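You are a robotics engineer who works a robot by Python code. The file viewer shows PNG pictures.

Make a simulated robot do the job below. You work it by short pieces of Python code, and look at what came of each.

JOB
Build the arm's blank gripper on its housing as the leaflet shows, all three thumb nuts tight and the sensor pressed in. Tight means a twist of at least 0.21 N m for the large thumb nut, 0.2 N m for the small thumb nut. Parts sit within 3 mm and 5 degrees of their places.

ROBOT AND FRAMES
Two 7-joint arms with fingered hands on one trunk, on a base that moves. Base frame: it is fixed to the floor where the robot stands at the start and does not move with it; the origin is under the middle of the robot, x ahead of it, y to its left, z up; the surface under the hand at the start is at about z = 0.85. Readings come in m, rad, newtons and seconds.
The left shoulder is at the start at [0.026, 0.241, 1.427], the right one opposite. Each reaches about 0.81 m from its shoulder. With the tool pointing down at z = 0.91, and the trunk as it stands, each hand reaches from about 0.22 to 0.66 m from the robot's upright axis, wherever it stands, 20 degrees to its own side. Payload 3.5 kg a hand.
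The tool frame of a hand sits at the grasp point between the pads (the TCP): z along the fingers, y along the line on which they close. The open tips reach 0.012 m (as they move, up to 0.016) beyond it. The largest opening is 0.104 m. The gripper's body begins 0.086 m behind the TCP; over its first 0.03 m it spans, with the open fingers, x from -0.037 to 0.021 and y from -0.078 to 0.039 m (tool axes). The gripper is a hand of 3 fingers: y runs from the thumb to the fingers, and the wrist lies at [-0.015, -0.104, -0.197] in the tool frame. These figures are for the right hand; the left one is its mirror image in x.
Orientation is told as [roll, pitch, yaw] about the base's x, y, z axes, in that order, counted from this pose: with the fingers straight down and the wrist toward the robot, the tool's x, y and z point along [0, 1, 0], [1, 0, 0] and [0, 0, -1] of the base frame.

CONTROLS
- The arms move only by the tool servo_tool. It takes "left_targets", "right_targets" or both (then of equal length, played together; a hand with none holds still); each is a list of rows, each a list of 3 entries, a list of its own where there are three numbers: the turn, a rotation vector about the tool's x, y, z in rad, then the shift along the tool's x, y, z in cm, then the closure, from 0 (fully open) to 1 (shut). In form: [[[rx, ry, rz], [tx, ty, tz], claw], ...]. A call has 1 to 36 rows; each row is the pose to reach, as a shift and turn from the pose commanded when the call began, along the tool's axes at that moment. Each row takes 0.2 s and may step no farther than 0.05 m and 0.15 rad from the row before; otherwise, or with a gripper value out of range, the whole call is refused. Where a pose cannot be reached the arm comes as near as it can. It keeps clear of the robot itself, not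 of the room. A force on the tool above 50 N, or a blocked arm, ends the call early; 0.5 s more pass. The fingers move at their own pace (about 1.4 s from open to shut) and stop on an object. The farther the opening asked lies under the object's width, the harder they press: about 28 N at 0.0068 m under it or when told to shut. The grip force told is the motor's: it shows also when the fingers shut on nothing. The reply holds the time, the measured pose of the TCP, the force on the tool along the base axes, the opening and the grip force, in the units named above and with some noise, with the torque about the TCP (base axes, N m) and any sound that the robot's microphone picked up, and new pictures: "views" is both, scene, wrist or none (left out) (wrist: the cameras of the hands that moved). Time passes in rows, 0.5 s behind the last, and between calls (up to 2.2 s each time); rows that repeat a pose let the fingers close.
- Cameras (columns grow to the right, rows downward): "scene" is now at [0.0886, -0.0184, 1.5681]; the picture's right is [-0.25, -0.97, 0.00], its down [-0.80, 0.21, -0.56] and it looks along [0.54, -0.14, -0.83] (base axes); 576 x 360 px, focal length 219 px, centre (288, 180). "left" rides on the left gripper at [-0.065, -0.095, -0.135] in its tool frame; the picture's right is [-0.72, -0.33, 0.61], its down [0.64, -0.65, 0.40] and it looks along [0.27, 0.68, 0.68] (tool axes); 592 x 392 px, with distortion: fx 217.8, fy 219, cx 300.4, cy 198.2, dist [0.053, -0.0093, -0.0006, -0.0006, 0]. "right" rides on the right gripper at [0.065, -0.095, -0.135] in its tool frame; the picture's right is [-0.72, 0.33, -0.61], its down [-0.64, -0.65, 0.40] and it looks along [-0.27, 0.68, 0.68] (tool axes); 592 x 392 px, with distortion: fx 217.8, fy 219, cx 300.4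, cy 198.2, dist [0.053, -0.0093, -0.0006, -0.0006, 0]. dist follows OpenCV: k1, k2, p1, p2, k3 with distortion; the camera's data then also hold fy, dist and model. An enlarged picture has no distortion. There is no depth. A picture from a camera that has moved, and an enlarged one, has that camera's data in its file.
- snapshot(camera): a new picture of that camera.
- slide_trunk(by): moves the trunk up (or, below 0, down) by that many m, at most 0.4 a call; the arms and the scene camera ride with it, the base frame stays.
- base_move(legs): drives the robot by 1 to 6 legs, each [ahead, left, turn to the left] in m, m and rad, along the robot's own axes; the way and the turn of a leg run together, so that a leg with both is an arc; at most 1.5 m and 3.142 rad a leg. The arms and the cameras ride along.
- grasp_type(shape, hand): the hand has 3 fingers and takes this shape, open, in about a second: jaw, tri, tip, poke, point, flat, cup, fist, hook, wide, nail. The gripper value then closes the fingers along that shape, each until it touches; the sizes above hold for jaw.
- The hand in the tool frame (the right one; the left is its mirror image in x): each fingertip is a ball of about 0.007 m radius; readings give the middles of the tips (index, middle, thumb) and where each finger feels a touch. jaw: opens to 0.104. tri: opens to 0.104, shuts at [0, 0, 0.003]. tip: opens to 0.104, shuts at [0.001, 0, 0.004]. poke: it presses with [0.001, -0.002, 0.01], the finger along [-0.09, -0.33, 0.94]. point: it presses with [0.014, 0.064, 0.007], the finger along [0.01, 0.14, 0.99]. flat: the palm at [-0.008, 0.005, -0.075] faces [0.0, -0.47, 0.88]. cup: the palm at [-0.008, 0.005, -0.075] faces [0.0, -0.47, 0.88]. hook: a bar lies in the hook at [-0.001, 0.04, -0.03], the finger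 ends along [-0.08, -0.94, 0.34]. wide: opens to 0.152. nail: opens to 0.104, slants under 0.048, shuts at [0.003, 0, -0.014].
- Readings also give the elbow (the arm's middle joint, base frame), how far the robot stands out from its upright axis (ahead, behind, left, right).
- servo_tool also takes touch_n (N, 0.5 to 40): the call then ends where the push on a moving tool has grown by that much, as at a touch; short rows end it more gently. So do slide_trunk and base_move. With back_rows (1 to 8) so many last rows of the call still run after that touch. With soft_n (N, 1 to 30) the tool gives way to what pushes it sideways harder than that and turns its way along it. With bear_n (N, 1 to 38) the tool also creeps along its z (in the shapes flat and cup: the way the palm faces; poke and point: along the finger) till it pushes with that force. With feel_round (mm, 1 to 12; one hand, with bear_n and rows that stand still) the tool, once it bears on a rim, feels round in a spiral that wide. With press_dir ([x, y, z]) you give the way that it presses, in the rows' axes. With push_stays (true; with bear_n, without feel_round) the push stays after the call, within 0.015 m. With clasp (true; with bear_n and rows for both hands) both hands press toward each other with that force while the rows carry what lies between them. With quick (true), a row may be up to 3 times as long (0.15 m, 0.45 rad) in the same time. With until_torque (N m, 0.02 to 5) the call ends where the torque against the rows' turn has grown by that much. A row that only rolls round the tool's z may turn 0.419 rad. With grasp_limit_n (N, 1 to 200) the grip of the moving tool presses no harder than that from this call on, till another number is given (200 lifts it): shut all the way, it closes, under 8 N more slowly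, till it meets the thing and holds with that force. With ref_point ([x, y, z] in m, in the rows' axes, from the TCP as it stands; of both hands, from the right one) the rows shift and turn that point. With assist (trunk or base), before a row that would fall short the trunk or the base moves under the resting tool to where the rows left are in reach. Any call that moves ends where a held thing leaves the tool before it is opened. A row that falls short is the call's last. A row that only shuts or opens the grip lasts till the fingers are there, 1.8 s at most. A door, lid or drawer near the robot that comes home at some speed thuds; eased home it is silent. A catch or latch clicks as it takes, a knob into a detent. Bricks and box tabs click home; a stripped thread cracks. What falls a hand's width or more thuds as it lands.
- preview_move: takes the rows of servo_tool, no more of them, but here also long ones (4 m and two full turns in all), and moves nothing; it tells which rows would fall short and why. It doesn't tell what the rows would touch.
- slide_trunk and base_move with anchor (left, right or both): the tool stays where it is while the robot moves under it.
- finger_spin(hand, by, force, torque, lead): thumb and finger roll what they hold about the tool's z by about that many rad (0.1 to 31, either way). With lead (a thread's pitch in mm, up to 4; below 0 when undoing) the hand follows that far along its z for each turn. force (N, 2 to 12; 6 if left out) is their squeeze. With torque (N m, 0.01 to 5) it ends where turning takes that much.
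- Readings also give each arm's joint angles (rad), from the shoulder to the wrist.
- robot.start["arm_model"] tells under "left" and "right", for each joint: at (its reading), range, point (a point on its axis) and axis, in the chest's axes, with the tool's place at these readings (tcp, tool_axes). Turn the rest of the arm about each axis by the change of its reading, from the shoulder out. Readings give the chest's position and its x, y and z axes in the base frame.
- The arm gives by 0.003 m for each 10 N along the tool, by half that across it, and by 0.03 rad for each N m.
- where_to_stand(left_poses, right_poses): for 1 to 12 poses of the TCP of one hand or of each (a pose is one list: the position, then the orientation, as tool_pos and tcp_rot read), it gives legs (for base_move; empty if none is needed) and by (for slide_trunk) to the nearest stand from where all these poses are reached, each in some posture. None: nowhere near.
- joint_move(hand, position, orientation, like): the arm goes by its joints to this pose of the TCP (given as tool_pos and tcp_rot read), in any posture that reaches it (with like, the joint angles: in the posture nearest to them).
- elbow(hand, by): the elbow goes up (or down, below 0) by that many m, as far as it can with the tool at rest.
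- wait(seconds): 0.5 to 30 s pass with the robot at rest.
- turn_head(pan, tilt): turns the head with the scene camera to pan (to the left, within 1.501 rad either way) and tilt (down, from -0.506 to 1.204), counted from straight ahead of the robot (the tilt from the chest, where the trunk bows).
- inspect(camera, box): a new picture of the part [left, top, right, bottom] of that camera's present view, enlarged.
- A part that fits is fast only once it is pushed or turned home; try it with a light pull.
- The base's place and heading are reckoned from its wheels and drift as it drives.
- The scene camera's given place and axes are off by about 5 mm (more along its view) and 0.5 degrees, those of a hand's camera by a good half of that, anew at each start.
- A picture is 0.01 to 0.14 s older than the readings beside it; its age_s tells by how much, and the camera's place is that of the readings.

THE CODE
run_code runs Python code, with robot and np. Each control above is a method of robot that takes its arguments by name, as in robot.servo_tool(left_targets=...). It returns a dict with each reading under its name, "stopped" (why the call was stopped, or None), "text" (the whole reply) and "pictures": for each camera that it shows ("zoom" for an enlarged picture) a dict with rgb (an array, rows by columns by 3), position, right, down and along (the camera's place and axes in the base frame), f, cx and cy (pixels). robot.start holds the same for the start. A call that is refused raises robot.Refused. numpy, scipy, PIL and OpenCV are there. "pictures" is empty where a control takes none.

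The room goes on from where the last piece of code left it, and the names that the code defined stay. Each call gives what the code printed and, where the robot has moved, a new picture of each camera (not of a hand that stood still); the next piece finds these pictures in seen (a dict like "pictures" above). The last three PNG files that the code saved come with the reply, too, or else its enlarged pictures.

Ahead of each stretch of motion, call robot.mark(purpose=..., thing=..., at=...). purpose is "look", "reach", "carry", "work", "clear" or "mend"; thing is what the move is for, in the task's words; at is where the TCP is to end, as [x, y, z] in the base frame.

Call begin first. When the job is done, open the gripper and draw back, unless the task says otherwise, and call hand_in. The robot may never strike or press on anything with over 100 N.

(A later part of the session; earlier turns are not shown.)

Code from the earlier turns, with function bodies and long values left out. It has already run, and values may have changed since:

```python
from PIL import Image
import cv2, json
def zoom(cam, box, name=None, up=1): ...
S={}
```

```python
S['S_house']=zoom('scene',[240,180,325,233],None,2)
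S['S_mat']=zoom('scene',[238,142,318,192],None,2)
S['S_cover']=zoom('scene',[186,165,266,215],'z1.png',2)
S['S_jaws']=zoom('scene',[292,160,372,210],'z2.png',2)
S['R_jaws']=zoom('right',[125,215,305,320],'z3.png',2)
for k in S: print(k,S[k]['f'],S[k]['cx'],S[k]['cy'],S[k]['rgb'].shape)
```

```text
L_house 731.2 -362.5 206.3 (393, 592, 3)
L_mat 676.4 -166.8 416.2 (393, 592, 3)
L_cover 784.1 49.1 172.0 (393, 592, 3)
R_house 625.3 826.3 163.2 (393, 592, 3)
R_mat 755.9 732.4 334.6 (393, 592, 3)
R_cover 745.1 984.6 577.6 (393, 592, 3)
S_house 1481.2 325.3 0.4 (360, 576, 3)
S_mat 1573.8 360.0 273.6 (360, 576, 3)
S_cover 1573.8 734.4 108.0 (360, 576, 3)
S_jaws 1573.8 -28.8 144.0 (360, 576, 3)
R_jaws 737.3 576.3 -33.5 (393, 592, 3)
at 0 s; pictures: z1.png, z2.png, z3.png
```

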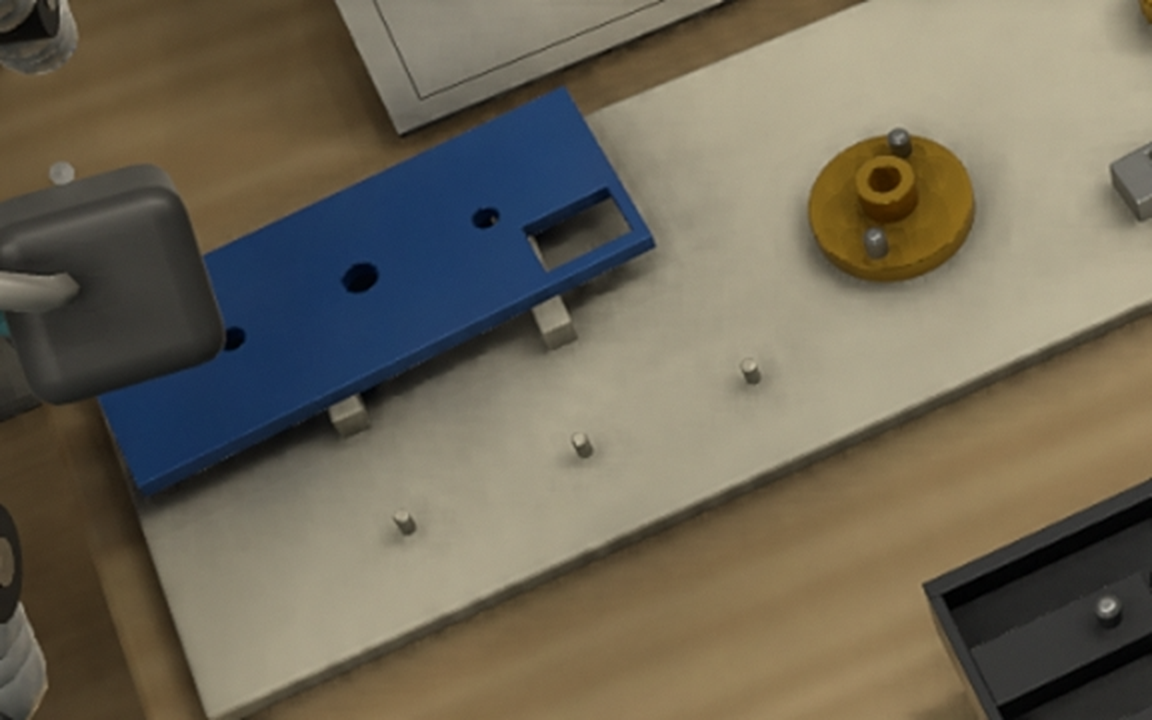

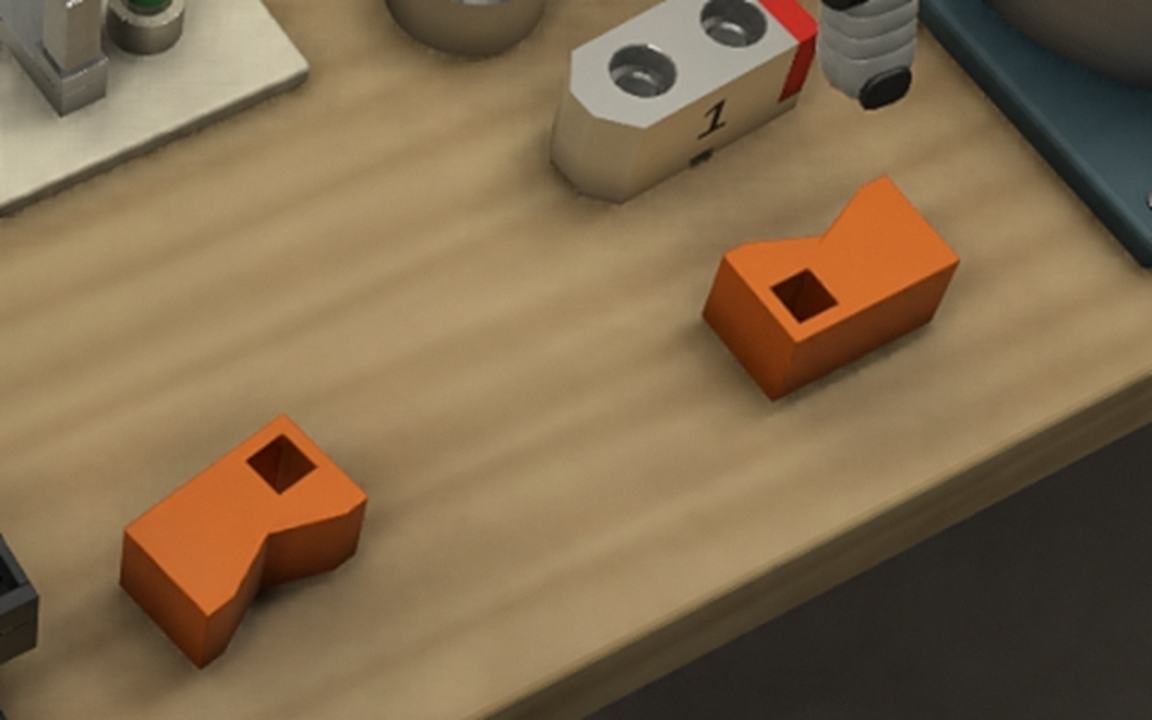

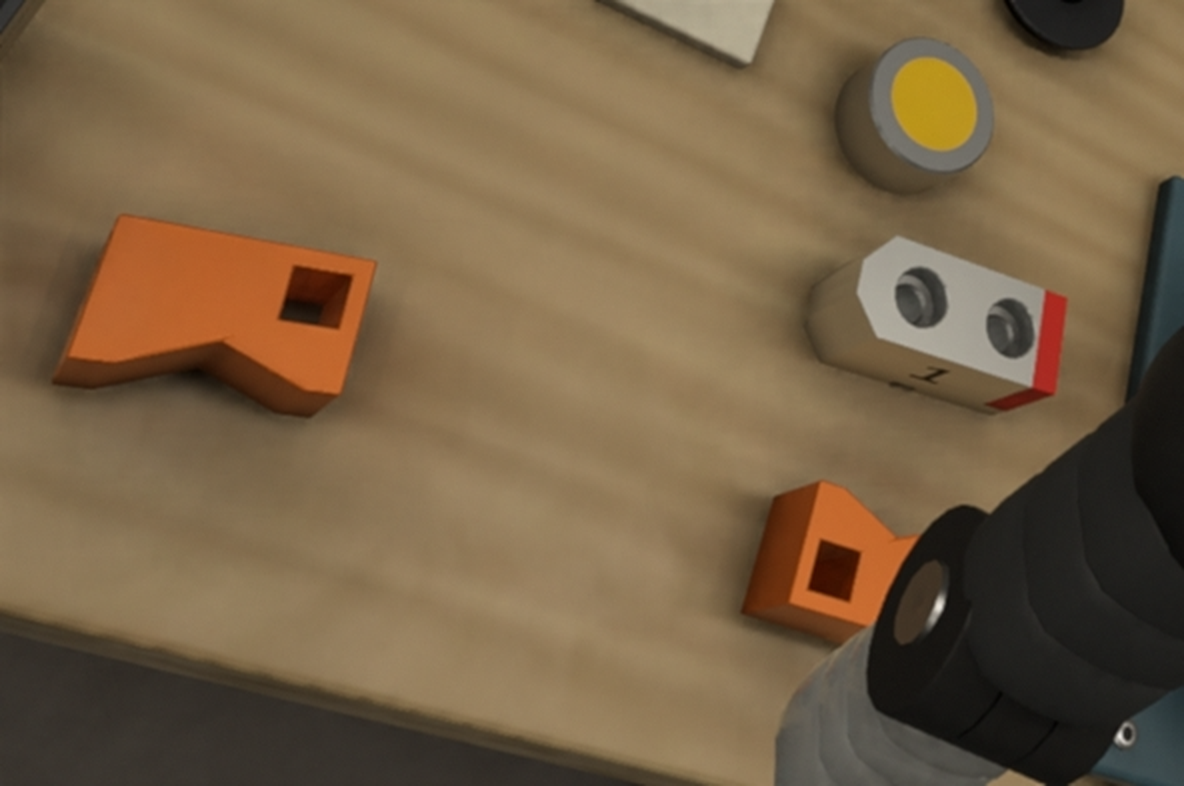

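```python
from scipy.optimize import least_squares
from scipy.spatial.transform import Rotation as Rot
np.set_printoptions(precision=4,suppress=True,linewidth=160)
obs={
'S_house':dict(FL=(137,348),FR=(632,119),NR=(741,290),NL=(224,523),stud=(435,284),pinL=(311,368),pinR=(565,248),sock=(516,458),scrL=(336,600),scrR=(685,428),j1A=(971,119),j1B=(822,229),j1C=(900,310),j1D=(1051,197),j1h=(969,166)),
'L_house':dict(FL=(204,515),FR=(613,56),NR=(935,141),NL=(459,657),stud=(535,306),pinL=(427,452),pinR=(651,206),sock=(761,440),scrL=(564,668),scrR=(879,330),j1B=(918,52),j1C=(1133,73)),
'R_house':dict(FR=(725,345),NR=(575,546),stud=(283,264),pinL=(73,203),pinR=(483,362),sock=(130,468),scrR=(455,595)),
'S_mat':dict(hub=(135,509),dpF=(150,467),dpN=(125,569),nutL=(438,307),nutA=(572,198),nutB=(674,278),s1=(582,289),s2=(853,212),sens=(928,197),s1h=(419,491),s2h=(746,196),mFR=(862,31),mNR=(1086,327)),
'L_mat':dict(hub=(259,670),dpF=(248,638),dpN=(277,709),nutL=(392,422),nutA=(443,297),nutB=(572,291),s1=(538,309),s2=(749,108),sens=(789,78),s1h=(466,543),s2h=(589,208),mFR=(587,66),mNR=(996,94)),
'R_mat':dict(hub=(207,129),dpF=(281,131),dpN=(127,150),nutL=(658,304),nutA=(849,361),nutB=(835,471),s1=(710,371),s2=(965,549),sens=(1042,609),s1h=(450,371),s2h=(957,490),mFR=(1161,503)),
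'S_cover':dict(cC=(359,277),cR=(485,217),cFR=(565,87),cNR=(655,240),cNL=(140,487),leaf=(401,135)),
'L_cover':dict(cC=(425,429),cR=(488,342),cFR=(490,225),cNR=(627,297),cNL=(357,651),leaf=(393,321)),
'R_cover':dict(cC=(185,180),cR=(380,284),cFR=(627,323),cNR=(484,447),leaf=(483,222)),
'S_jaws':dict(j1A=(284,413),j1B=(125,529),j1C=(207,617),j1D=(368,497),j1V=(267,535),j1h=(282,464),j2A=(797,343),j2D=(724,255),j2h=(804,296),j2Ab=(773,401),j1Cb=(201,668)),
'R_jaws':dict(j1A=(377,262),j1B=(120,214),j1C=(67,358),j1D=(340,394),j1V=(224,341),j1h=(316,297),j2A=(788,602),j2D=(820,481),j2h=(835,571),j2Ab=(742,612),j1Cb=(53,382)),
}
def camR(p): 
    M=np.array([p['right'],p['down'],p['along']]).T
    u,s,vt=np.linalg.svd(M); return u@vt
def adj(p,d):
    # d: 6 (rot in cam axes, shift in cam axes)
    R=camR(p); return R@Rot.from_rotvec(d[:3]).as_matrix(), np.array(p['position'])+R@d[3:]
def proj(p,X,d=np.zeros(6),up=2):
    R,c=adj(p,d); q=(np.atleast_2d(X)-c)@R
    return np.squeeze(np.c_[p['cx']+p['f']*q[:,0]/q[:,2],p['cy']+p['f']*q[:,1]/q[:,2]]*up)
def ray(p,uv,d=np.zeros(6),up=2):
    R,c=adj(p,d); v=R@np.array([(uv[0]/up-p['cx'])/p['f'],(uv[1]/up-p['cy'])/p['f'],1]); return c,v/np.linalg.norm(v)
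def tri(rays):
    A=sum(np.eye(3)-np.outer(v,v) for c,v in rays); b=sum((np.eye(3)-np.outer(v,v))@c for c,v in rays); return np.linalg.solve(A,b)
names=sorted({n for o in obs.values() for n in o})
X0=np.array([tri([ray(S[k],o[n]) for k,o in obs.items() if n in o]) for n in names])
ci={'S':0,'L':1,'R':2}
def res(x):
    D=x[:18].reshape(3,6); X=x[18:].reshape(-1,3); r=[]
    for k,o in obs.items():
        idx=[names.index(n) for n in o]
        r.append(((proj(S[k],X[idx],D[ci[k[0]]])-np.array(list(o.values())))/1.5).ravel())
    r.append(D[0]/np.array([.006]*3+[.004,.004,.007])); r.append(D[1]/np.array([.0035]*3+[.002]*3)); r.append(D[2]/np.array([.0035]*3+[.002]*3))
    g=lambda n:X[names.index(n)]
    for grp in [['FL','FR','NR','NL'],['nutA','nutB'],['s1','s2'],['cFR','cNR','cNL','cC'],['j1A','j1B','j1C','j1D','j2A','j2D'],['mFR','mNR']]:
        z=np.array([g(n)[2] for n in grp]); r.append((z-z.mean())/.0003)
    return np.concatenate(r)
sol=least_squares(res,np.r_[np.zeros(18),X0.ravel()],loss='soft_l1')
D0=sol.x[:18].reshape(3,6); P=dict(zip(names,sol.x[18:].reshape(-1,3)))
print(D0); 
for i,n in enumerate(names): print(n,P[n],X0[i], [ (k,np.round(proj(S[k],P[n],D0[ci[k[0]]])-o[n],1).tolist()) for k,o in obs.items() if n in o])
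```

```text
[[-0.0058 -0.0036 -0.0001 -0.0015  0.0007  0.0019]
 [ 0.0017  0.0001 -0.0032  0.0001  0.0002 -0.001 ]
 [-0.0008  0.0028  0.0004  0.0002 -0.0003  0.0008]]
FL [0.4431 0.0248 0.9098] [0.4504 0.0226 0.8983] [('S_house', [-0.9, -0.3]), ('L_house', [0.7, -0.2])]
FR [ 0.4763 -0.1102  0.9097] [ 0.4759 -0.1109  0.9119] [('S_house', [1.3, -0.3]), ('L_house', [0.1, 0.0]), ('R_house', [-0.6, -1.0])]
NL [0.3878 0.0114 0.9099] [0.389  0.0101 0.9163] [('S_house', [4.7, 14.3]), ('L_house', [-2.5, -0.4])]
NR [ 0.4209 -0.1238  0.9098] [ 0.4206 -0.1245  0.9124] [('S_house', [0.1, 0.7]), ('L_house', [-0.3, -0.7]), ('R_house', [-0.1, 0.1])]
cC [0.5869 0.1551 0.875 ] [0.5827 0.1511 0.8831] [('S_cover', [-0.3, 0.7]), ('L_cover', [-0.6, 1.7]), ('R_cover', [0.9, 0.5])]
cFR [0.6355 0.0973 0.8748] [0.632  0.095  0.8807] [('S_cover', [-0.4, -0.6]), ('L_cover', [0.6, -0.3]), ('R_cover', [-0.4, 0.2])]
cNL [0.5379 0.2119 0.8749] [0.4876 0.1826 0.96  ] [('S_cover', [-0.2, -0.1]), ('L_cover', [0.3, -0.0])]
cNR [0.5797 0.0789 0.8747] [0.5772 0.0771 0.8796] [('S_cover', [0.7, -0.7]), ('L_cover', [-0.5, -3.1]), ('R_cover', [-2.2, 0.2])]
cR [0.5973 0.1215 0.8758] [0.5937 0.1186 0.8825] [('S_cover', [0.1, -0.2]), ('L_cover', [0.7, 1.1]), ('R_cover', [0.4, -0.6])]
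dpF [0.5972 0.0122 0.8737] [0.5948 0.0108 0.8785] [('S_mat', [-0.2, 0.2]), ('L_mat', [0.0, -0.3]), ('R_mat', [0.0, 0.1])]
dpN [0.566  0.0233 0.874 ] [0.5637 0.0217 0.8793] [('S_mat', [0.9, 0.3]), ('L_mat', [-0.1, 0.7]), ('R_mat', [0.3, -0.8])]
hub [0.5817 0.018  0.8776] [0.5793 0.0166 0.8823] [('S_mat', [-0.1, 0.7]), ('L_mat', [-0.9, -1.9]), ('R_mat', [-0.2, 0.4])]
j1A [ 0.4703 -0.2028  0.8809] [ 0.4592 -0.2011  0.9093] [('S_house', [0.7, -0.4]), ('S_jaws', [-0.4, 0.2]), ('R_jaws', [-0.2, -0.1])]
j1B [ 0.4482 -0.1541  0.8809] [ 0.4482 -0.1557  0.8845] [('S_house', [-0.5, -1.5]), ('L_house', [0.7, 0.2]), ('S_jaws', [-1.0, -0.1]), ('R_jaws', [0.1, 0.5])]
j1C [ 0.4195 -0.1672  0.881 ] [ 0.4196 -0.1685  0.8849] [('S_house', [1.0, 0.1]), ('L_house', [-0.5, 1.3]), ('S_jaws', [1.5, -0.3]), ('R_jaws', [-0.1, -0.5])]
j1Cb [ 0.4198 -0.1671  0.8529] [ 0.4135 -0.1678  0.8763] [('S_jaws', [-0.5, -0.3]), ('R_jaws', [0.1, 0.5])]
j1D [ 0.4417 -0.2157  0.8809] [ 0.4327 -0.2137  0.9076] [('S_house', [0.0, 0.2]), ('S_jaws', [-0.1, -0.3]), ('R_jaws', [-0.0, 0.2])]
j1V [ 0.4388 -0.1886  0.8785] [ 0.4308 -0.188   0.9035] [('S_jaws', [0.3, 0.2]), ('R_jaws', [-0.1, -0.3])]
j1h [ 0.4561 -0.1975  0.8813] [ 0.4462 -0.1963  0.9083] [('S_house', [0.4, 0.1]), ('S_jaws', [-0.8, -0.3]), ('R_jaws', [0.1, 0.4])]
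j2A [ 0.4573 -0.3373  0.8809] [ 0.4467 -0.3281  0.91  ] [('S_jaws', [-0.4, -0.5]), ('R_jaws', [-0.0, 0.6])]
j2Ab [ 0.4581 -0.3382  0.8503] [ 0.4472 -0.3287  0.8817] [('S_jaws', [-0.1, 0.0]), ('R_jaws', [0.1, 0.1])]
j2D [ 0.4875 -0.3295  0.8809] [ 0.4707 -0.3169  0.9195] [('S_jaws', [-0.3, 0.0]), ('R_jaws', [0.2, 0.2])]
j2h [ 0.4706 -0.3454  0.8801] [ 0.4579 -0.3344  0.9123] [('S_jaws', [0.5, -0.0]), ('R_jaws', [-0.3, -0.3])]
leaf [0.6442 0.1455 0.8573] [0.6399 0.1423 0.8645] [('S_cover', [-0.5, -0.6]), ('L_cover', [1.0, 0.3]), ('R_cover', [-0.0, 0.0])]
mFR [ 0.7132 -0.2201  0.8595] [ 0.7162 -0.2221  0.8574] [('S_mat', [0.3, -0.3]), ('L_mat', [-0.1, -0.3]), ('R_mat', [-0.7, 0.0])]
mNR [ 0.5891 -0.2505  0.8595] [ 0.6034 -0.2627  0.8419] [('S_mat', [0.2, -0.3]), ('L_mat', [0.0, 0.5])]
nutA [ 0.6602 -0.1186  0.8731] [ 0.6601 -0.1195  0.8746] [('S_mat', [0.1, 0.2]), ('L_mat', [0.1, -0.1]), ('R_mat', [0.1, -0.3])]
nutB [ 0.6247 -0.1396  0.8731] [ 0.6246 -0.1404  0.8746] [('S_mat', [-0.4, 0.4]), ('L_mat', [-0.0, -0.2]), ('R_mat', [0.4, 0.1])]
nutL [ 0.6306 -0.0737  0.8738] [ 0.6294 -0.0745  0.8767] [('S_mat', [0.2, 0.9]), ('L_mat', [-0.2, -0.2]), ('R_mat', [0.3, -0.5])]
pinL [ 0.4238 -0.0157  0.9163] [ 0.4229 -0.0169  0.9204] [('S_house', [-1.0, -0.9]), ('L_house', [0.4, 0.3]), ('R_house', [0.1, 0.5])]
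pinR [ 0.4403 -0.0834  0.9162] [ 0.4397 -0.0841  0.9193] [('S_house', [-0.6, -0.2]), ('L_house', [-0.1, -0.3]), ('R_house', [-0.1, 0.7])]
s1 [ 0.5911 -0.1072  0.9196] [ 0.5908 -0.1081  0.9212] [('S_mat', [-0.4, 1.2]), ('L_mat', [0.4, -0.4]), ('R_mat', [0.6, -0.8])]
s1h [ 0.5749 -0.0564  0.8687] [ 0.5734 -0.0573  0.8725] [('S_mat', [-0.5, -0.2]), ('L_mat', [0.1, -0.3]), ('R_mat', [-0.1, 0.4])]
s2 [ 0.5984 -0.1828  0.9196] [ 0.5994 -0.184   0.9196] [('S_mat', [0.2, 0.4]), ('L_mat', [-0.3, 0.1]), ('R_mat', [0.2, 0.0])]
s2h [ 0.6505 -0.1677  0.8703] [ 0.6513 -0.1688  0.8707] [('S_mat', [1.3, 0.3]), ('L_mat', [-0.9, -0.2]), ('R_mat', [-0.5, -0.2])]
scrL [ 0.3858 -0.0098  0.8631] [ 0.3894 -0.0122  0.8572] [('S_house', [0.2, -0.3]), ('L_house', [-0.0, 0.3])]
scrR [ 0.4093 -0.1064  0.8637] [ 0.4088 -0.1071  0.8672] [('S_house', [-0.8, -0.5]), ('L_house', [0.6, 0.7]), ('R_house', [0.4, -0.1])]
sens [ 0.615  -0.2097  0.8983] [ 0.6167 -0.2112  0.8973] [('S_mat', [0.5, 0.6]), ('L_mat', [-0.7, -0.5]), ('R_mat', [-0.2, -0.1])]
sock [ 0.3924 -0.0592  0.9062] [ 0.392  -0.0601  0.9099] [('S_house', [-1.0, -0.0]), ('L_house', [0.3, -0.1]), ('R_house', [0.2, 0.2])]
stud [ 0.4322 -0.0495  0.9277] [ 0.4316 -0.0504  0.9311] [('S_house', [0.3, 0.2]), ('L_house', [0.3, 0.5]), ('R_house', [0.3, -0.9])]
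at 0 s; pictures: none, as the robot has not moved
```

```python
from PIL import ImageDraw
def ortho(p,d,c,yaw,half,z=None,ppm=6,grid=10,gain=1.0,gamma=1.0):
    # picture up = heading yaw, left = +v ; half=(hu,hv) mm
    if z is None: z=c[2]
    u=np.array([np.cos(yaw),np.sin(yaw),0]); v=np.array([-np.sin(yaw),np.cos(yaw),0])
    H=int(2*half[0]*ppm); W=int(2*half[1]*ppm)
    a=(half[0]-(np.arange(H)+.5)/ppm)/1000; b=(half[1]-(np.arange(W)+.5)/ppm)/1000
    X=np.array([c[0],c[1],z])+a[:,None,None]*u+b[None,:,None]*v
    uv=proj(p,X.reshape(-1,3),d,1).reshape(H,W,2)-.5
    im=cv2.remap(p['rgb'],uv[...,0].astype('f'),uv[...,1].astype('f'),cv2.INTER_CUBIC)
    im=(np.clip((im/255.*gain),0,1)**gamma*255).astype('uint8')
    im=Image.fromarray(im); dr=ImageDraw.Draw(im,'RGBA')
    if grid:
        for k in range(-int(half[0]//grid),int(half[0]//grid)+1):
            y=(half[0]-k*grid)*ppm; dr.line([0,y,W,y],fill=(0,255,255,110 if k==0 else 50)); dr.text((2,y),str(k*grid),fill=(255,0,0,255))
        for k in range(-int(half[1]//grid),int(half[1]//grid)+1):
            x=(half[1]-k*grid)*ppm; dr.line([x,0,x,H],fill=(0,255,255,110 if k==0 else 50)); dr.text((x+2,2),str(k*grid),fill=(255,0,0,255))
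    return im
def tile(ims,name,cols=None):
    cols=cols or len(ims); rows=-(-len(ims)//cols)
    w=max(i.width for i in ims); h=max(i.height for i in ims)
    T=Image.new('RGB',(w*cols,h*rows))
    for k,i in enumerate(ims): T.paste(i,((k%cols)*w,(k//cols)*h))
    T.save(name)
dd=P['pinR']-P['pinL']; HY=np.arctan2(dd[0],-dd[1]); print(np.degrees(HY), np.degrees(np.arctan2((P['FR']-P['FL'])[0],-(P['FR']-P['FL'])[1])))
HC=P['stud'].copy()
tile([ortho(S[k],D0[ci[k[0]]],HC,HY,(36,76),0.9098,ppm=7,gain=2,gamma=.8) for k in ['S_house','L_house']],'z1.png',1)
dd=P['s1']-P['s1h']; y1=np.arctan2(dd[0],-dd[1]); dd=P['s2']-P['s2h']; y2=np.arctan2(dd[0],-dd[1]); print(np.degrees([y1,y2]))
tile([ortho(S[k],D0[ci[k[0]]],P[s],y,(16,76),0.8693,ppm=7,gain=1.3) for s,y in [('s1',y1),('s2',y2)] for k in ['S_mat','L_mat','R_mat']],'z2.png',1)
dd=P['cR']-P['cC']; yc=np.arctan2(dd[0],-dd[1]);dd=P['cNR']-P['cNL']; print(np.degrees([yc,np.arctan2(dd[0],-dd[1])]))
yc=np.arctan2(dd[0],-dd[1])
tile([ortho(S[k],D0[ci[k[0]]],P['cC'],yc,(36,76),0.875,ppm=7,gain=1.5) for k in ['S_cover','L_cover']],'z3.png',1)
```

```text
13.74639720824059 13.789539272106008
[ 17.6007 -73.9026]
[17.1592 17.4256]
at 0 s; pictures: z1.png, z2.png, z3.png
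```

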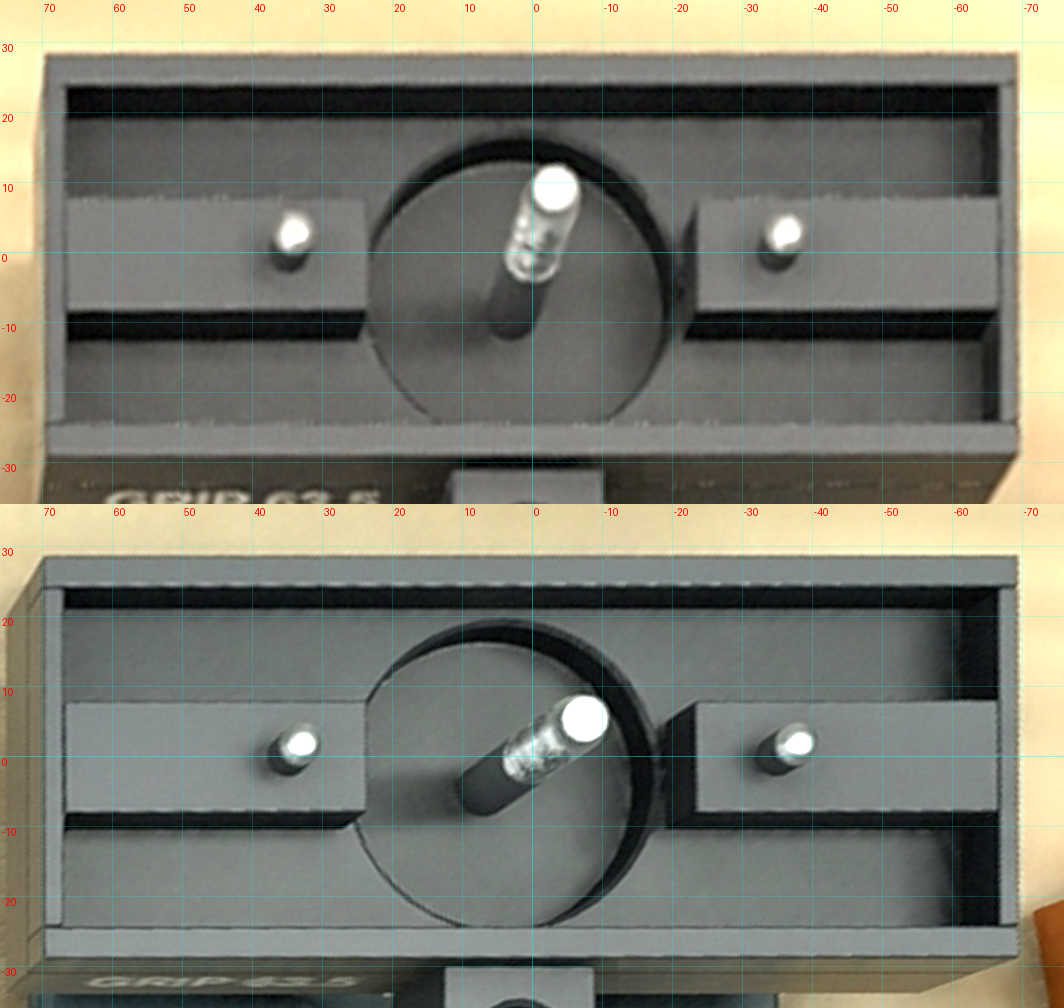

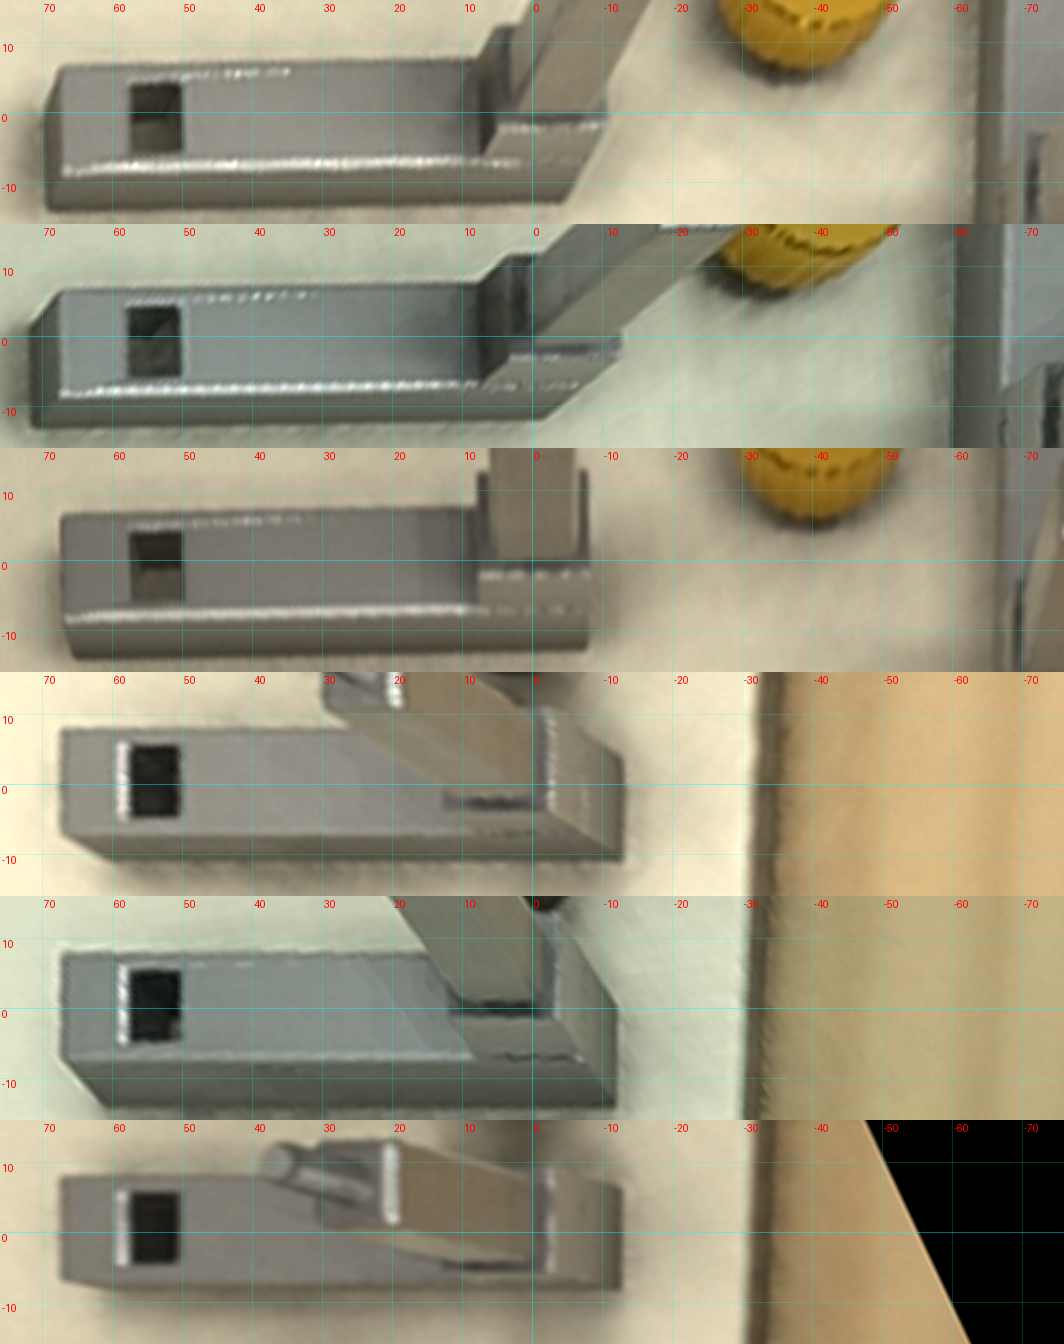

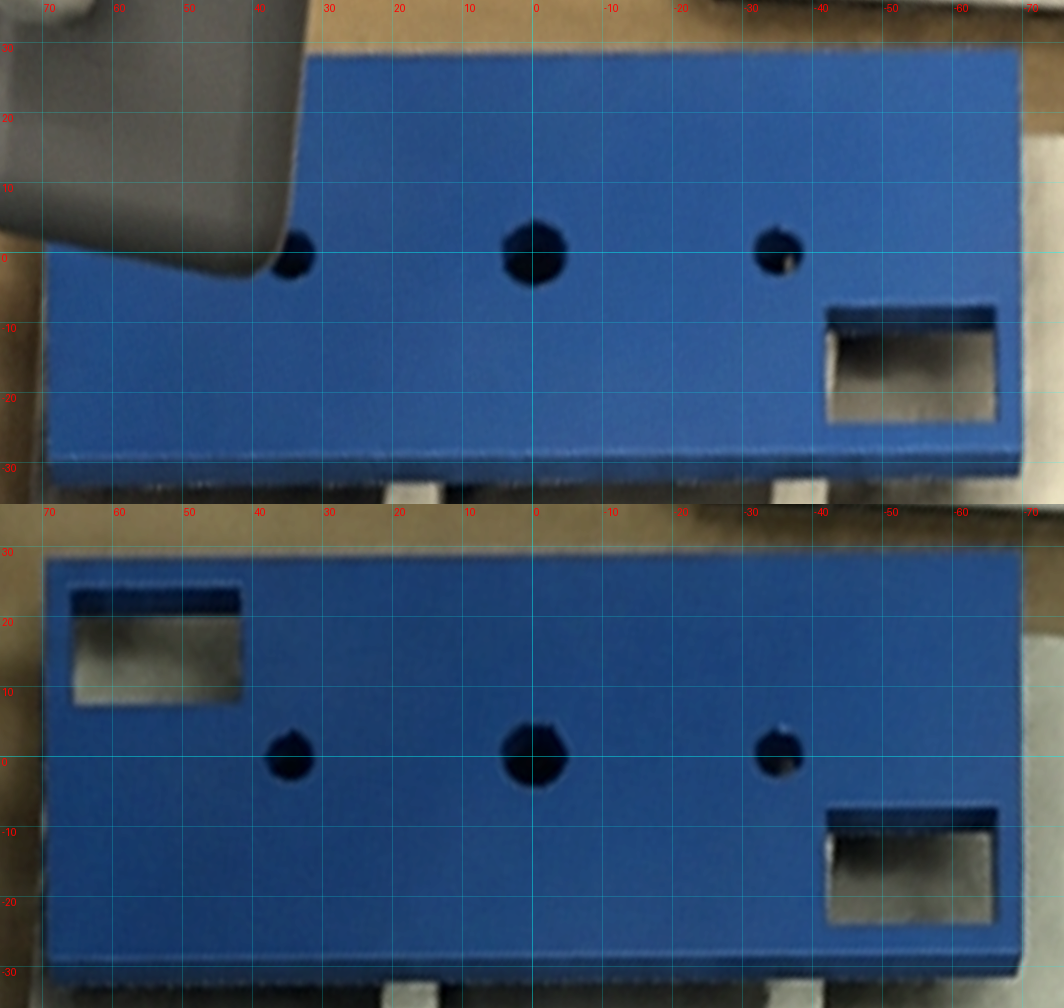

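```python
def onz(p,uv,z,d=np.zeros(6),up=2):
    c,v=ray(p,uv,d,up); return c+v*(z-c[2])/v[2]
print('edge',onz(S['S_jaws'],(480,715),.852,D0[0]),onz(S['S_jaws'],(1152,373),.852,D0[0]))
sc=robot.start['pictures']['scene']
print('corner',onz(sc,(211,266),.852,D0[0],1), 'chuck corner',onz(S['S_jaws'],(1140,262),.852,D0[0]),onz(S['S_jaws'],(920,20),.852,D0[0]))
d=np.radians
RP=[[.5817,.018,.873,0,0,d(70)],[.432,-.0495,.906,0,0,d(104)],[.591,-.107,.9,0,0,d(108)],[.598,-.183,.9,0,0,d(16)],[.435,.007,.94,0,0,d(-76)],[.66,-.119,.868,0,0,d(20)],[.615,-.21,.89,0,0,d(20)],[.47,-.357,.87,0,0,d(104)],[.445,-.185,.87,0,0,d(114)],[.392,-.059,.92,0,0,d(14)]]
print(robot.where_to_stand(right_poses=RP)['text'])
for p in RP: print(p[:3],round(np.degrees(p[5])),robot.where_to_stand(right_poses=[p])['text'])
print(robot.where_to_stand(right_poses=RP+[[.587,.155,.872,0,0,d(17)]])['text'])
print(robot.where_to_stand(left_poses=[[.587,.155,.872,0,0,d(17)],[.432,-.0495,.913,0,0,d(14)]])['text'])
Image.fromarray(sc['rgb']).resize((1152,720),Image.LANCZOS).save('z1.png')
Image.fromarray(robot.start['pictures']['left']['rgb']).resize((1184,784),Image.LANCZOS).save('z2.png')
Image.fromarray(robot.start['pictures']['right']['rgb']).resize((1184,784),Image.LANCZOS).save('z3.png')
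```

```text
edge [ 0.3902 -0.231   0.852 ] [ 0.44   -0.4388  0.852 ]
corner [0.2972 0.179  0.852 ] chuck corner [ 0.4735 -0.4518  0.852 ] [ 0.5664 -0.4287  0.852 ]
legs: [[0.075, 0.0, 0.0], [0.0, 0.0, 0.524]]
by: -0.1
[0.5817, 0.018, 0.873] 70 legs: []
by: -0.4
[0.432, -0.0495, 0.906] 104 legs: []
by: -0.2
[0.591, -0.107, 0.9] 108 legs: [[0.15, -0.075, 0.0]]
by: -0.2
[0.598, -0.183, 0.9] 16 legs: []
by: -0.2
[0.435, 0.007, 0.94] -76 legs: []
by: -0.3
[0.66, -0.119, 0.868] 20 legs: [[0.075, 0.0, 0.0]]
by: -0.2
[0.615, -0.21, 0.89] 20 legs: []
by: -0.3
[0.47, -0.357, 0.87] 104 legs: [[0.075, 0.0, 0.0]]
by: -0.2
[0.445, -0.185, 0.87] 114 legs: [[0.075, 0.0, 0.0]]
by: -0.1
[0.392, -0.059, 0.92] 14 legs: []
by: 0.0
legs: [[0.075, 0.0, 0.0], [0.0, 0.0, 0.524]]
by: -0.1
legs: []
by: -0.2
at 0 s; pictures: scene, z1.png, z2.png, z3.png
```

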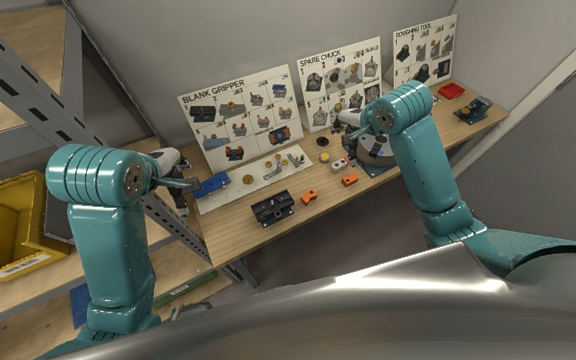

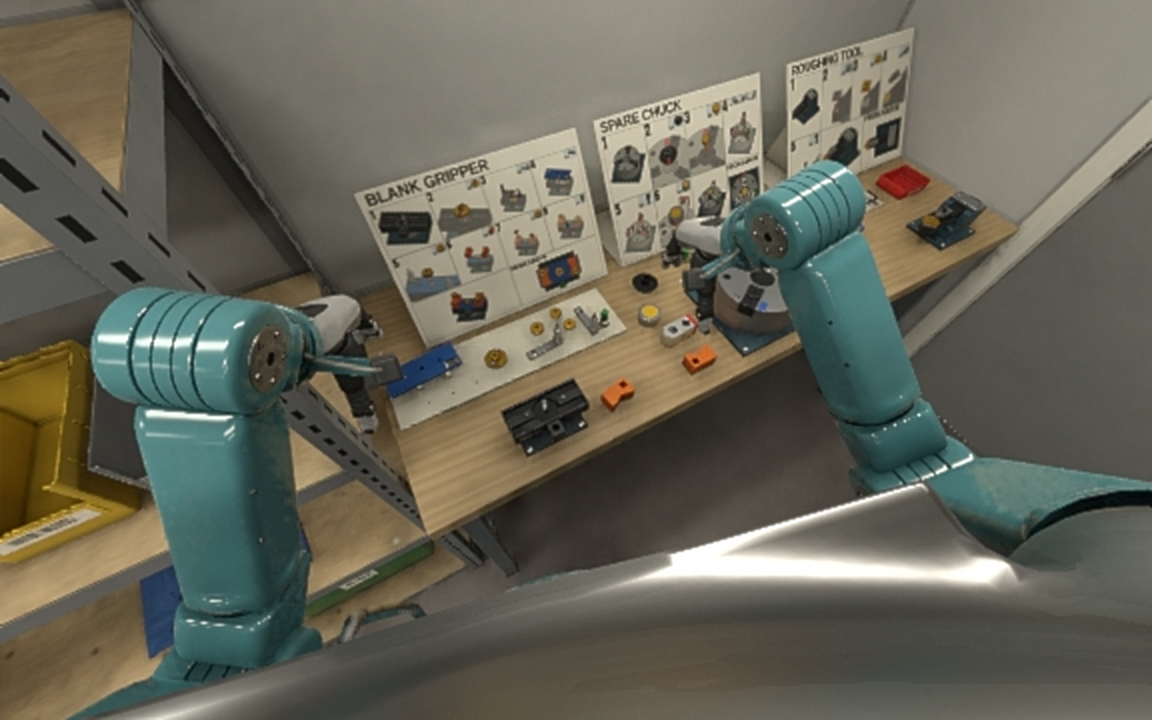

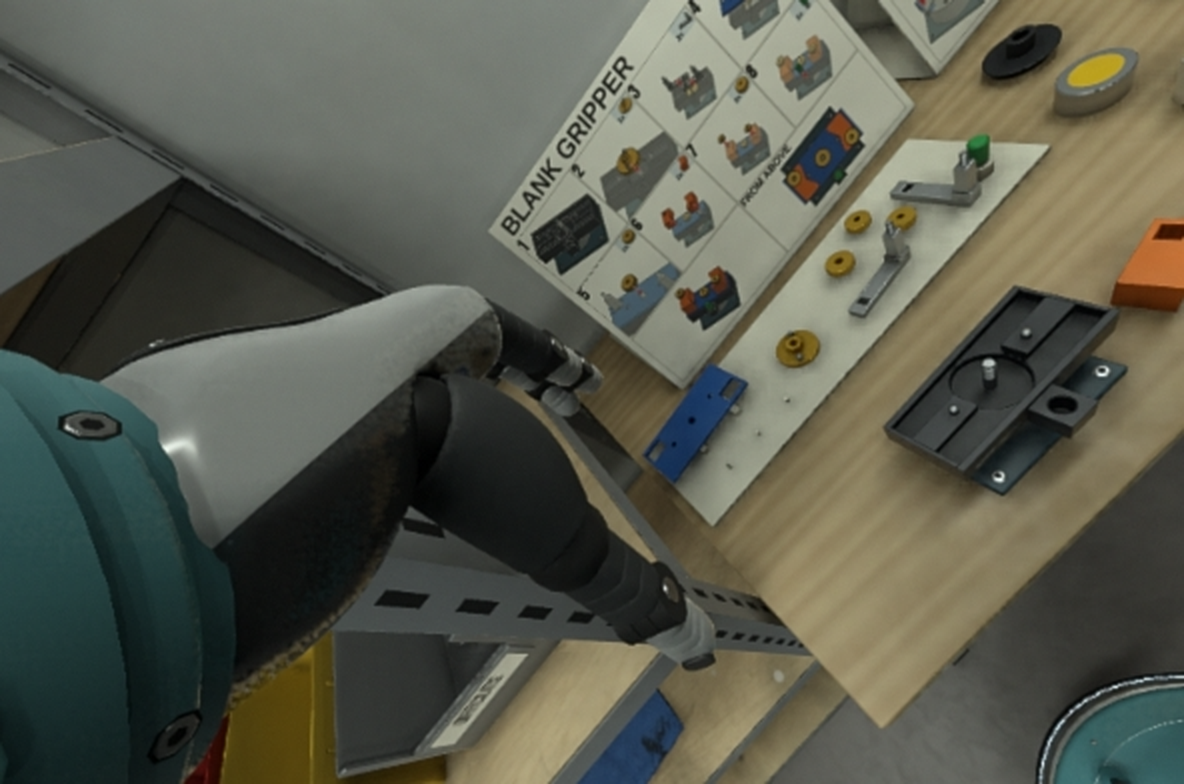

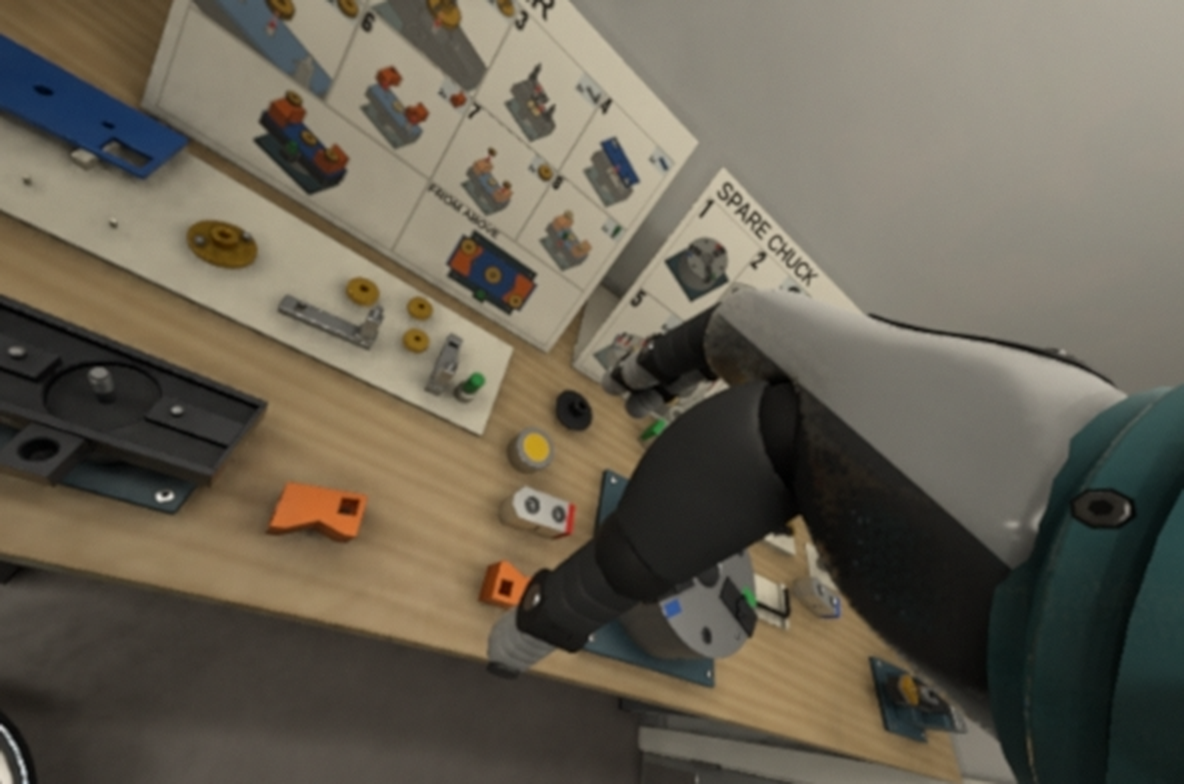

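```python
def rayd(p,uv,up=2):
    if 'dist' in p:
        K=np.array([[p['f'],0,p['cx']],[0,p['fy'],p['cy']],[0,0,1]])
        q=cv2.undistortPoints(np.array([[[uv[0]/up,uv[1]/up]]],float),K,p['dist'])[0,0]
    else: q=[(uv[0]/up-p['cx'])/p['f'],(uv[1]/up-p['cy'])/p['f']]
    v=camR(p)@np.array([q[0],q[1],1]); return np.array(p['position']),v/np.linalg.norm(v)
lf=robot.start['pictures']['left']
def xy(r1,r2):
    A=np.array([r1[1][:2],-r2[1][:2]]).T; t=np.linalg.solve(A,(r2[0]-r1[0])[:2]); return (r1[0]+t[0]*r1[1]),(r2[0]+t[1]*r2[1])
print('post',xy(rayd(sc,(75,228)),rayd(lf,(400,600))),xy(rayd(sc,(60,140)),rayd(lf,(420,527))))
print('rear post',xy(rayd(sc,(200,120)),rayd(lf,(200,180))))
print('leg foot',onz(sc,(510,572),0),'post foot',onz(sc,(475,565),0), 'base',onz(sc,(560,575),.25))
print('leaflet top L',tri([rayd(sc,(355,192)),rayd(lf,(488,232))]), 'top R',tri([rayd(sc,(576,128)),rayd(robot.start['pictures']['right'],(698,142))]),'bot R',tri([rayd(sc,(607,275)),rayd(lf,(914,106)),rayd(robot.start['pictures']['right'],(547,350))]))
AM=robot.start['arm_model']
def fk(h,q):
    m=AM[h]; R=np.eye(3); t=np.zeros(3); pts=[]
    for i in range(7):
        p=np.array(m['point'][i]); a=np.array(m['axis'][i]); a=a/np.linalg.norm(a)
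        pts.append(R@p+t)
        Ri=Rot.from_rotvec(a*(q[i]-m['at'][i])).as_matrix()
        t=R@(p-Ri@p)+t; R=R@Ri
    return R@np.array(m['tcp'])+t, R@np.array(m['tool_axes']).T, np.array(pts)
R0=np.array([[0,1,0],[1,0,0],[0,0,-1.]]).T
def Rtool(rpy): return Rot.from_euler('xyz',rpy).as_matrix()@R0
def ik(h,pos,Rt,chest,Rc,q0,w=0.002):
    m=AM[h]; rg=np.array(m['range']); pc=Rc.T@(np.array(pos)-chest); Rr=Rc.T@Rt
    def f(q):
        p,R,_=fk(h,q); return np.r_[p-pc,0.2*Rot.from_matrix(Rr.T@R).as_rotvec(),w*(q-q0)]
    s=least_squares(f,np.clip(q0,rg[:,0]+.06,rg[:,1]-.06),bounds=(rg[:,0]+.05,rg[:,1]-.05))
    return s.x,np.linalg.norm(s.fun[:6]),chest+Rc@fk(h,s.x)[2][3]
def stand(bx,by,hd,dz):
    Rz=Rot.from_euler('z',hd).as_matrix(); return np.array([bx,by,0])+Rz@np.array([.0077,.002,1.4273+dz]), Rz@np.array(robot.start['chest axes']).T
RP2=RP+[[.587,.155,.872,0,0,d(17)]]
for st in [(0.09,-0.0,0.24,-.2),(0.10,-0.04,0.24,-.15),(0.11,-0.04,0.24,-.2),(0.10,0,0.4,-.15)]:
    ch,Rc=stand(*st); print(st)
    for p in RP2:
        q,e,el=ik('right',p[:3],Rtool(p[3:]),ch,Rc,np.array(AM['right']['at']))
        print('  ',p[:3],round(np.degrees(p[5])),np.round(q,2),round(e,4),np.round(el,2))
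```

```text
post (array([0.3834, 0.2311, 1.3855]), array([0.3834, 0.2311, 1.1959])) (array([0.3964, 0.2041, 1.4315]), array([0.3964, 0.2041, 1.2054]))
rear post (array([ 0.0818, -0.0217,  1.5711]), array([ 0.0818, -0.0217,  1.2892]))
leg foot [0.355  0.1345 0.    ] post foot [0.4046 0.2422 0.    ] base [ 0.2708 -0.0207  0.25  ]
leaflet top L [0.832  0.1893 1.0983] top R [ 0.8937 -0.2237  1.1181] bot R [ 0.7509 -0.2582  0.857 ]
(0.09, -0.0, 0.24, -0.2)
   [0.5817, 0.018, 0.873] 70 [ 0.5   0.21 -0.37  1.63  0.72 -1.45 -0.51] 0.0 [ 0.34 -0.24  0.98]
   [0.432, -0.0495, 0.906] 104 [ 0.27  0.4  -0.29  2.13  1.11 -1.78 -0.79] 0.0 [ 0.29 -0.31  0.96]
   [0.591, -0.107, 0.9] 108 [ 0.64  0.34 -0.14  1.39  1.07 -1.89 -1.32] 0.0001 [ 0.38 -0.27  1.01]
   [0.598, -0.183, 0.9] 16 [ 0.2   0.46 -0.04  2.04  0.41 -1.52  0.2 ] 0.0 [ 0.28 -0.34  0.97]
   [0.435, 0.007, 0.94] -76 [-0.06 -0.35 -0.66  2.08 -1.18 -1.96  1.5 ] 0.0806 [ 0.15 -0.11  0.95]
   [0.66, -0.119, 0.868] 20 [ 0.42  0.34 -0.21  1.69  0.34 -1.36  0.14] 0.0 [ 0.33 -0.28  0.97]
   [0.615, -0.21, 0.89] 20 [ 0.2   0.5   0.02  1.93  0.53 -1.44  0.06] 0.0 [ 0.28 -0.35  0.97]
   [0.47, -0.357, 0.87] 104 [-0.04  0.74  0.43  1.64  1.4  -1.96 -1.61] 0.0001 [ 0.24 -0.43  1.01]
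   [0.445, -0.185, 0.87] 114 [ 0.08  0.54  0.06  1.98  1.29 -1.92 -1.3 ] 0.0001 [ 0.25 -0.37  0.97]
   [0.392, -0.059, 0.92] 14 [ 0.01  0.08 -0.63  2.46 -0.36 -1.96  0.44] 0.0343 [ 0.2  -0.23  0.92]
   [0.587, 0.155, 0.872] 17 [ 0.6  -0.21 -0.63  1.36 -0.18 -1.41  0.61] 0.0 [ 0.33 -0.11  1.  ]
(0.1, -0.04, 0.24, -0.15)
   [0.5817, 0.018, 0.873] 70 [ 0.48  0.13 -0.45  1.49  0.64 -1.29 -0.53] 0.0 [ 0.34 -0.25  1.02]
   [0.432, -0.0495, 0.906] 104 [ 0.23  0.35 -0.44  2.03  0.98 -1.62 -0.83] 0.0 [ 0.29 -0.33  1.  ]
   [0.591, -0.107, 0.9] 108 [ 0.59  0.27 -0.21  1.33  1.01 -1.76 -1.35] 0.0001 [ 0.38 -0.29  1.05]
   [0.598, -0.183, 0.9] 16 [ 0.15  0.39 -0.16  1.98  0.27 -1.39  0.26] 0.0 [ 0.27 -0.36  1.  ]
   [0.435, 0.007, 0.94] -76 [-0.03 -0.35 -0.68  1.88 -1.04 -1.96  1.72] 0.0724 [ 0.16 -0.15  1.  ]
   [0.66, -0.119, 0.868] 20 [ 0.38  0.26 -0.29  1.59  0.23 -1.22  0.19] 0.0 [ 0.33 -0.3   1.01]
   [0.615, -0.21, 0.89] 20 [ 0.15  0.44 -0.1   1.88  0.4  -1.3   0.12] 0.0 [ 0.28 -0.37  1.01]
   [0.47, -0.357, 0.87] 104 [-0.06  0.59  0.38  1.67  1.25 -1.9  -1.65] 0.0001 [ 0.23 -0.43  1.03]
   [0.445, -0.185, 0.87] 114 [ 0.05  0.51 -0.11  1.92  1.18 -1.74 -1.33] 0.0001 [ 0.25 -0.4   1.01]
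   [0.392, -0.059, 0.92] 14 [-0.11  0.21 -0.77  2.43 -0.39 -1.71  0.65] 0.0 [ 0.18 -0.31  0.98]
   [0.587, 0.155, 0.872] 17 [ 0.61 -0.31 -0.66  1.08 -0.27 -1.22  0.71] 0.0001 [ 0.33 -0.12  1.06]
(0.11, -0.04, 0.24, -0.2)
   [0.5817, 0.018, 0.873] 70 [ 0.51  0.14 -0.45  1.64  0.64 -1.43 -0.43] 0.0 [ 0.36 -0.26  0.97]
   [0.432, -0.0495, 0.906] 104 [ 0.29  0.34 -0.42  2.15  1.03 -1.75 -0.69] 0.0 [ 0.32 -0.33  0.96]
   [0.591, -0.107, 0.9] 108 [ 0.61  0.29 -0.2   1.48  1.06 -1.86 -1.21] 0.0001 [ 0.39 -0.3   1.  ]
   [0.598, -0.183, 0.9] 16 [ 0.2   0.4  -0.14  2.11  0.31 -1.57  0.28] 0.0 [ 0.3  -0.36  0.96]
   [0.435, 0.007, 0.94] -76 [-0.09 -0.35 -0.77  2.05 -1.15 -1.96  1.62] 0.0933 [ 0.15 -0.15  0.95]
   [0.66, -0.119, 0.868] 20 [ 0.4   0.28 -0.28  1.74  0.25 -1.4   0.22] 0.0 [ 0.34 -0.31  0.97]
   [0.615, -0.21, 0.89] 20 [ 0.19  0.45 -0.07  2.02  0.43 -1.48  0.16] 0.0 [ 0.3  -0.37  0.96]
   [0.47, -0.357, 0.87] 104 [-0.09  0.65  0.43  1.82  1.38 -1.96 -1.5 ] 0.0001 [ 0.24 -0.45  0.99]
   [0.445, -0.185, 0.87] 114 [ 0.08  0.52 -0.06  2.07  1.25 -1.85 -1.18] 0.0001 [ 0.27 -0.4   0.97]
   [0.392, -0.059, 0.92] 14 [-0.01  0.04 -0.81  2.46 -0.5  -1.96  0.52] 0.0199 [ 0.2  -0.25  0.92]
   [0.587, 0.155, 0.872] 17 [ 0.62 -0.3  -0.67  1.25 -0.24 -1.39  0.68] 0.0001 [ 0.34 -0.12  1.01]
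(0.1, 0, 0.4, -0.15)
   [0.5817, 0.018, 0.873] 70 [ 0.28  0.36 -0.28  1.74  0.73 -1.31 -0.47] 0.0 [ 0.35 -0.26  1.01]
   [0.432, -0.0495, 0.906] 104 [-0.03  0.54 -0.17  2.21  1.08 -1.56 -0.83] 0.0001 [ 0.29 -0.34  1.01]
   [0.591, -0.107, 0.9] 108 [ 0.36  0.47  0.01  1.54  1.13 -1.79 -1.32] 0.0001 [ 0.38 -0.29  1.03]
   [0.598, -0.183, 0.9] 16 [-0.13  0.46  0.18  2.11  0.39 -1.36  0.2 ] 0.0 [ 0.26 -0.34  1.01]
   [0.435, 0.007, 0.94] -76 [-0.15 -0.35 -0.52  2.08 -1.16 -1.96  1.6 ] 0.0597 [ 0.15 -0.11  1.  ]
   [0.66, -0.119, 0.868] 20 [ 0.15  0.44 -0.06  1.78  0.34 -1.23  0.2 ] 0.0 [ 0.33 -0.3   1.01]
   [0.615, -0.21, 0.89] 20 [-0.12  0.49  0.25  2.    0.52 -1.28  0.05] 0.0 [ 0.27 -0.35  1.01]
   [0.47, -0.357, 0.87] 104 [-0.29  0.57  0.74  1.66  1.28 -1.96 -1.78] 0.0001 [ 0.24 -0.39  1.04]
   [0.445, -0.185, 0.87] 114 [-0.25  0.52  0.27  2.02  1.25 -1.78 -1.42] 0.0001 [ 0.24 -0.37  1.02]
   [0.392, -0.059, 0.92] 14 [-0.32  0.19 -0.59  2.46 -0.53 -1.64  0.62] 0.0358 [ 0.16 -0.28  0.99]
   [0.587, 0.155, 0.872] 17 [ 0.44 -0.07 -0.56  1.47 -0.23 -1.37  0.68] 0.0 [ 0.34 -0.12  1.01]
at 0 s; pictures: none, as the robot has not moved
```

```python
S['S_shelf']=zoom('scene',[0,0,300,300],'z1.png',2)
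S['L_shelf']=zoom('left',[150,170,592,392],'z2.png',2)
S['L_nuts']=zoom('left',[405,62,510,145],'z3.png',2)
```

```text
at 0 s; pictures: z1.png, z2.png, z3.png
```

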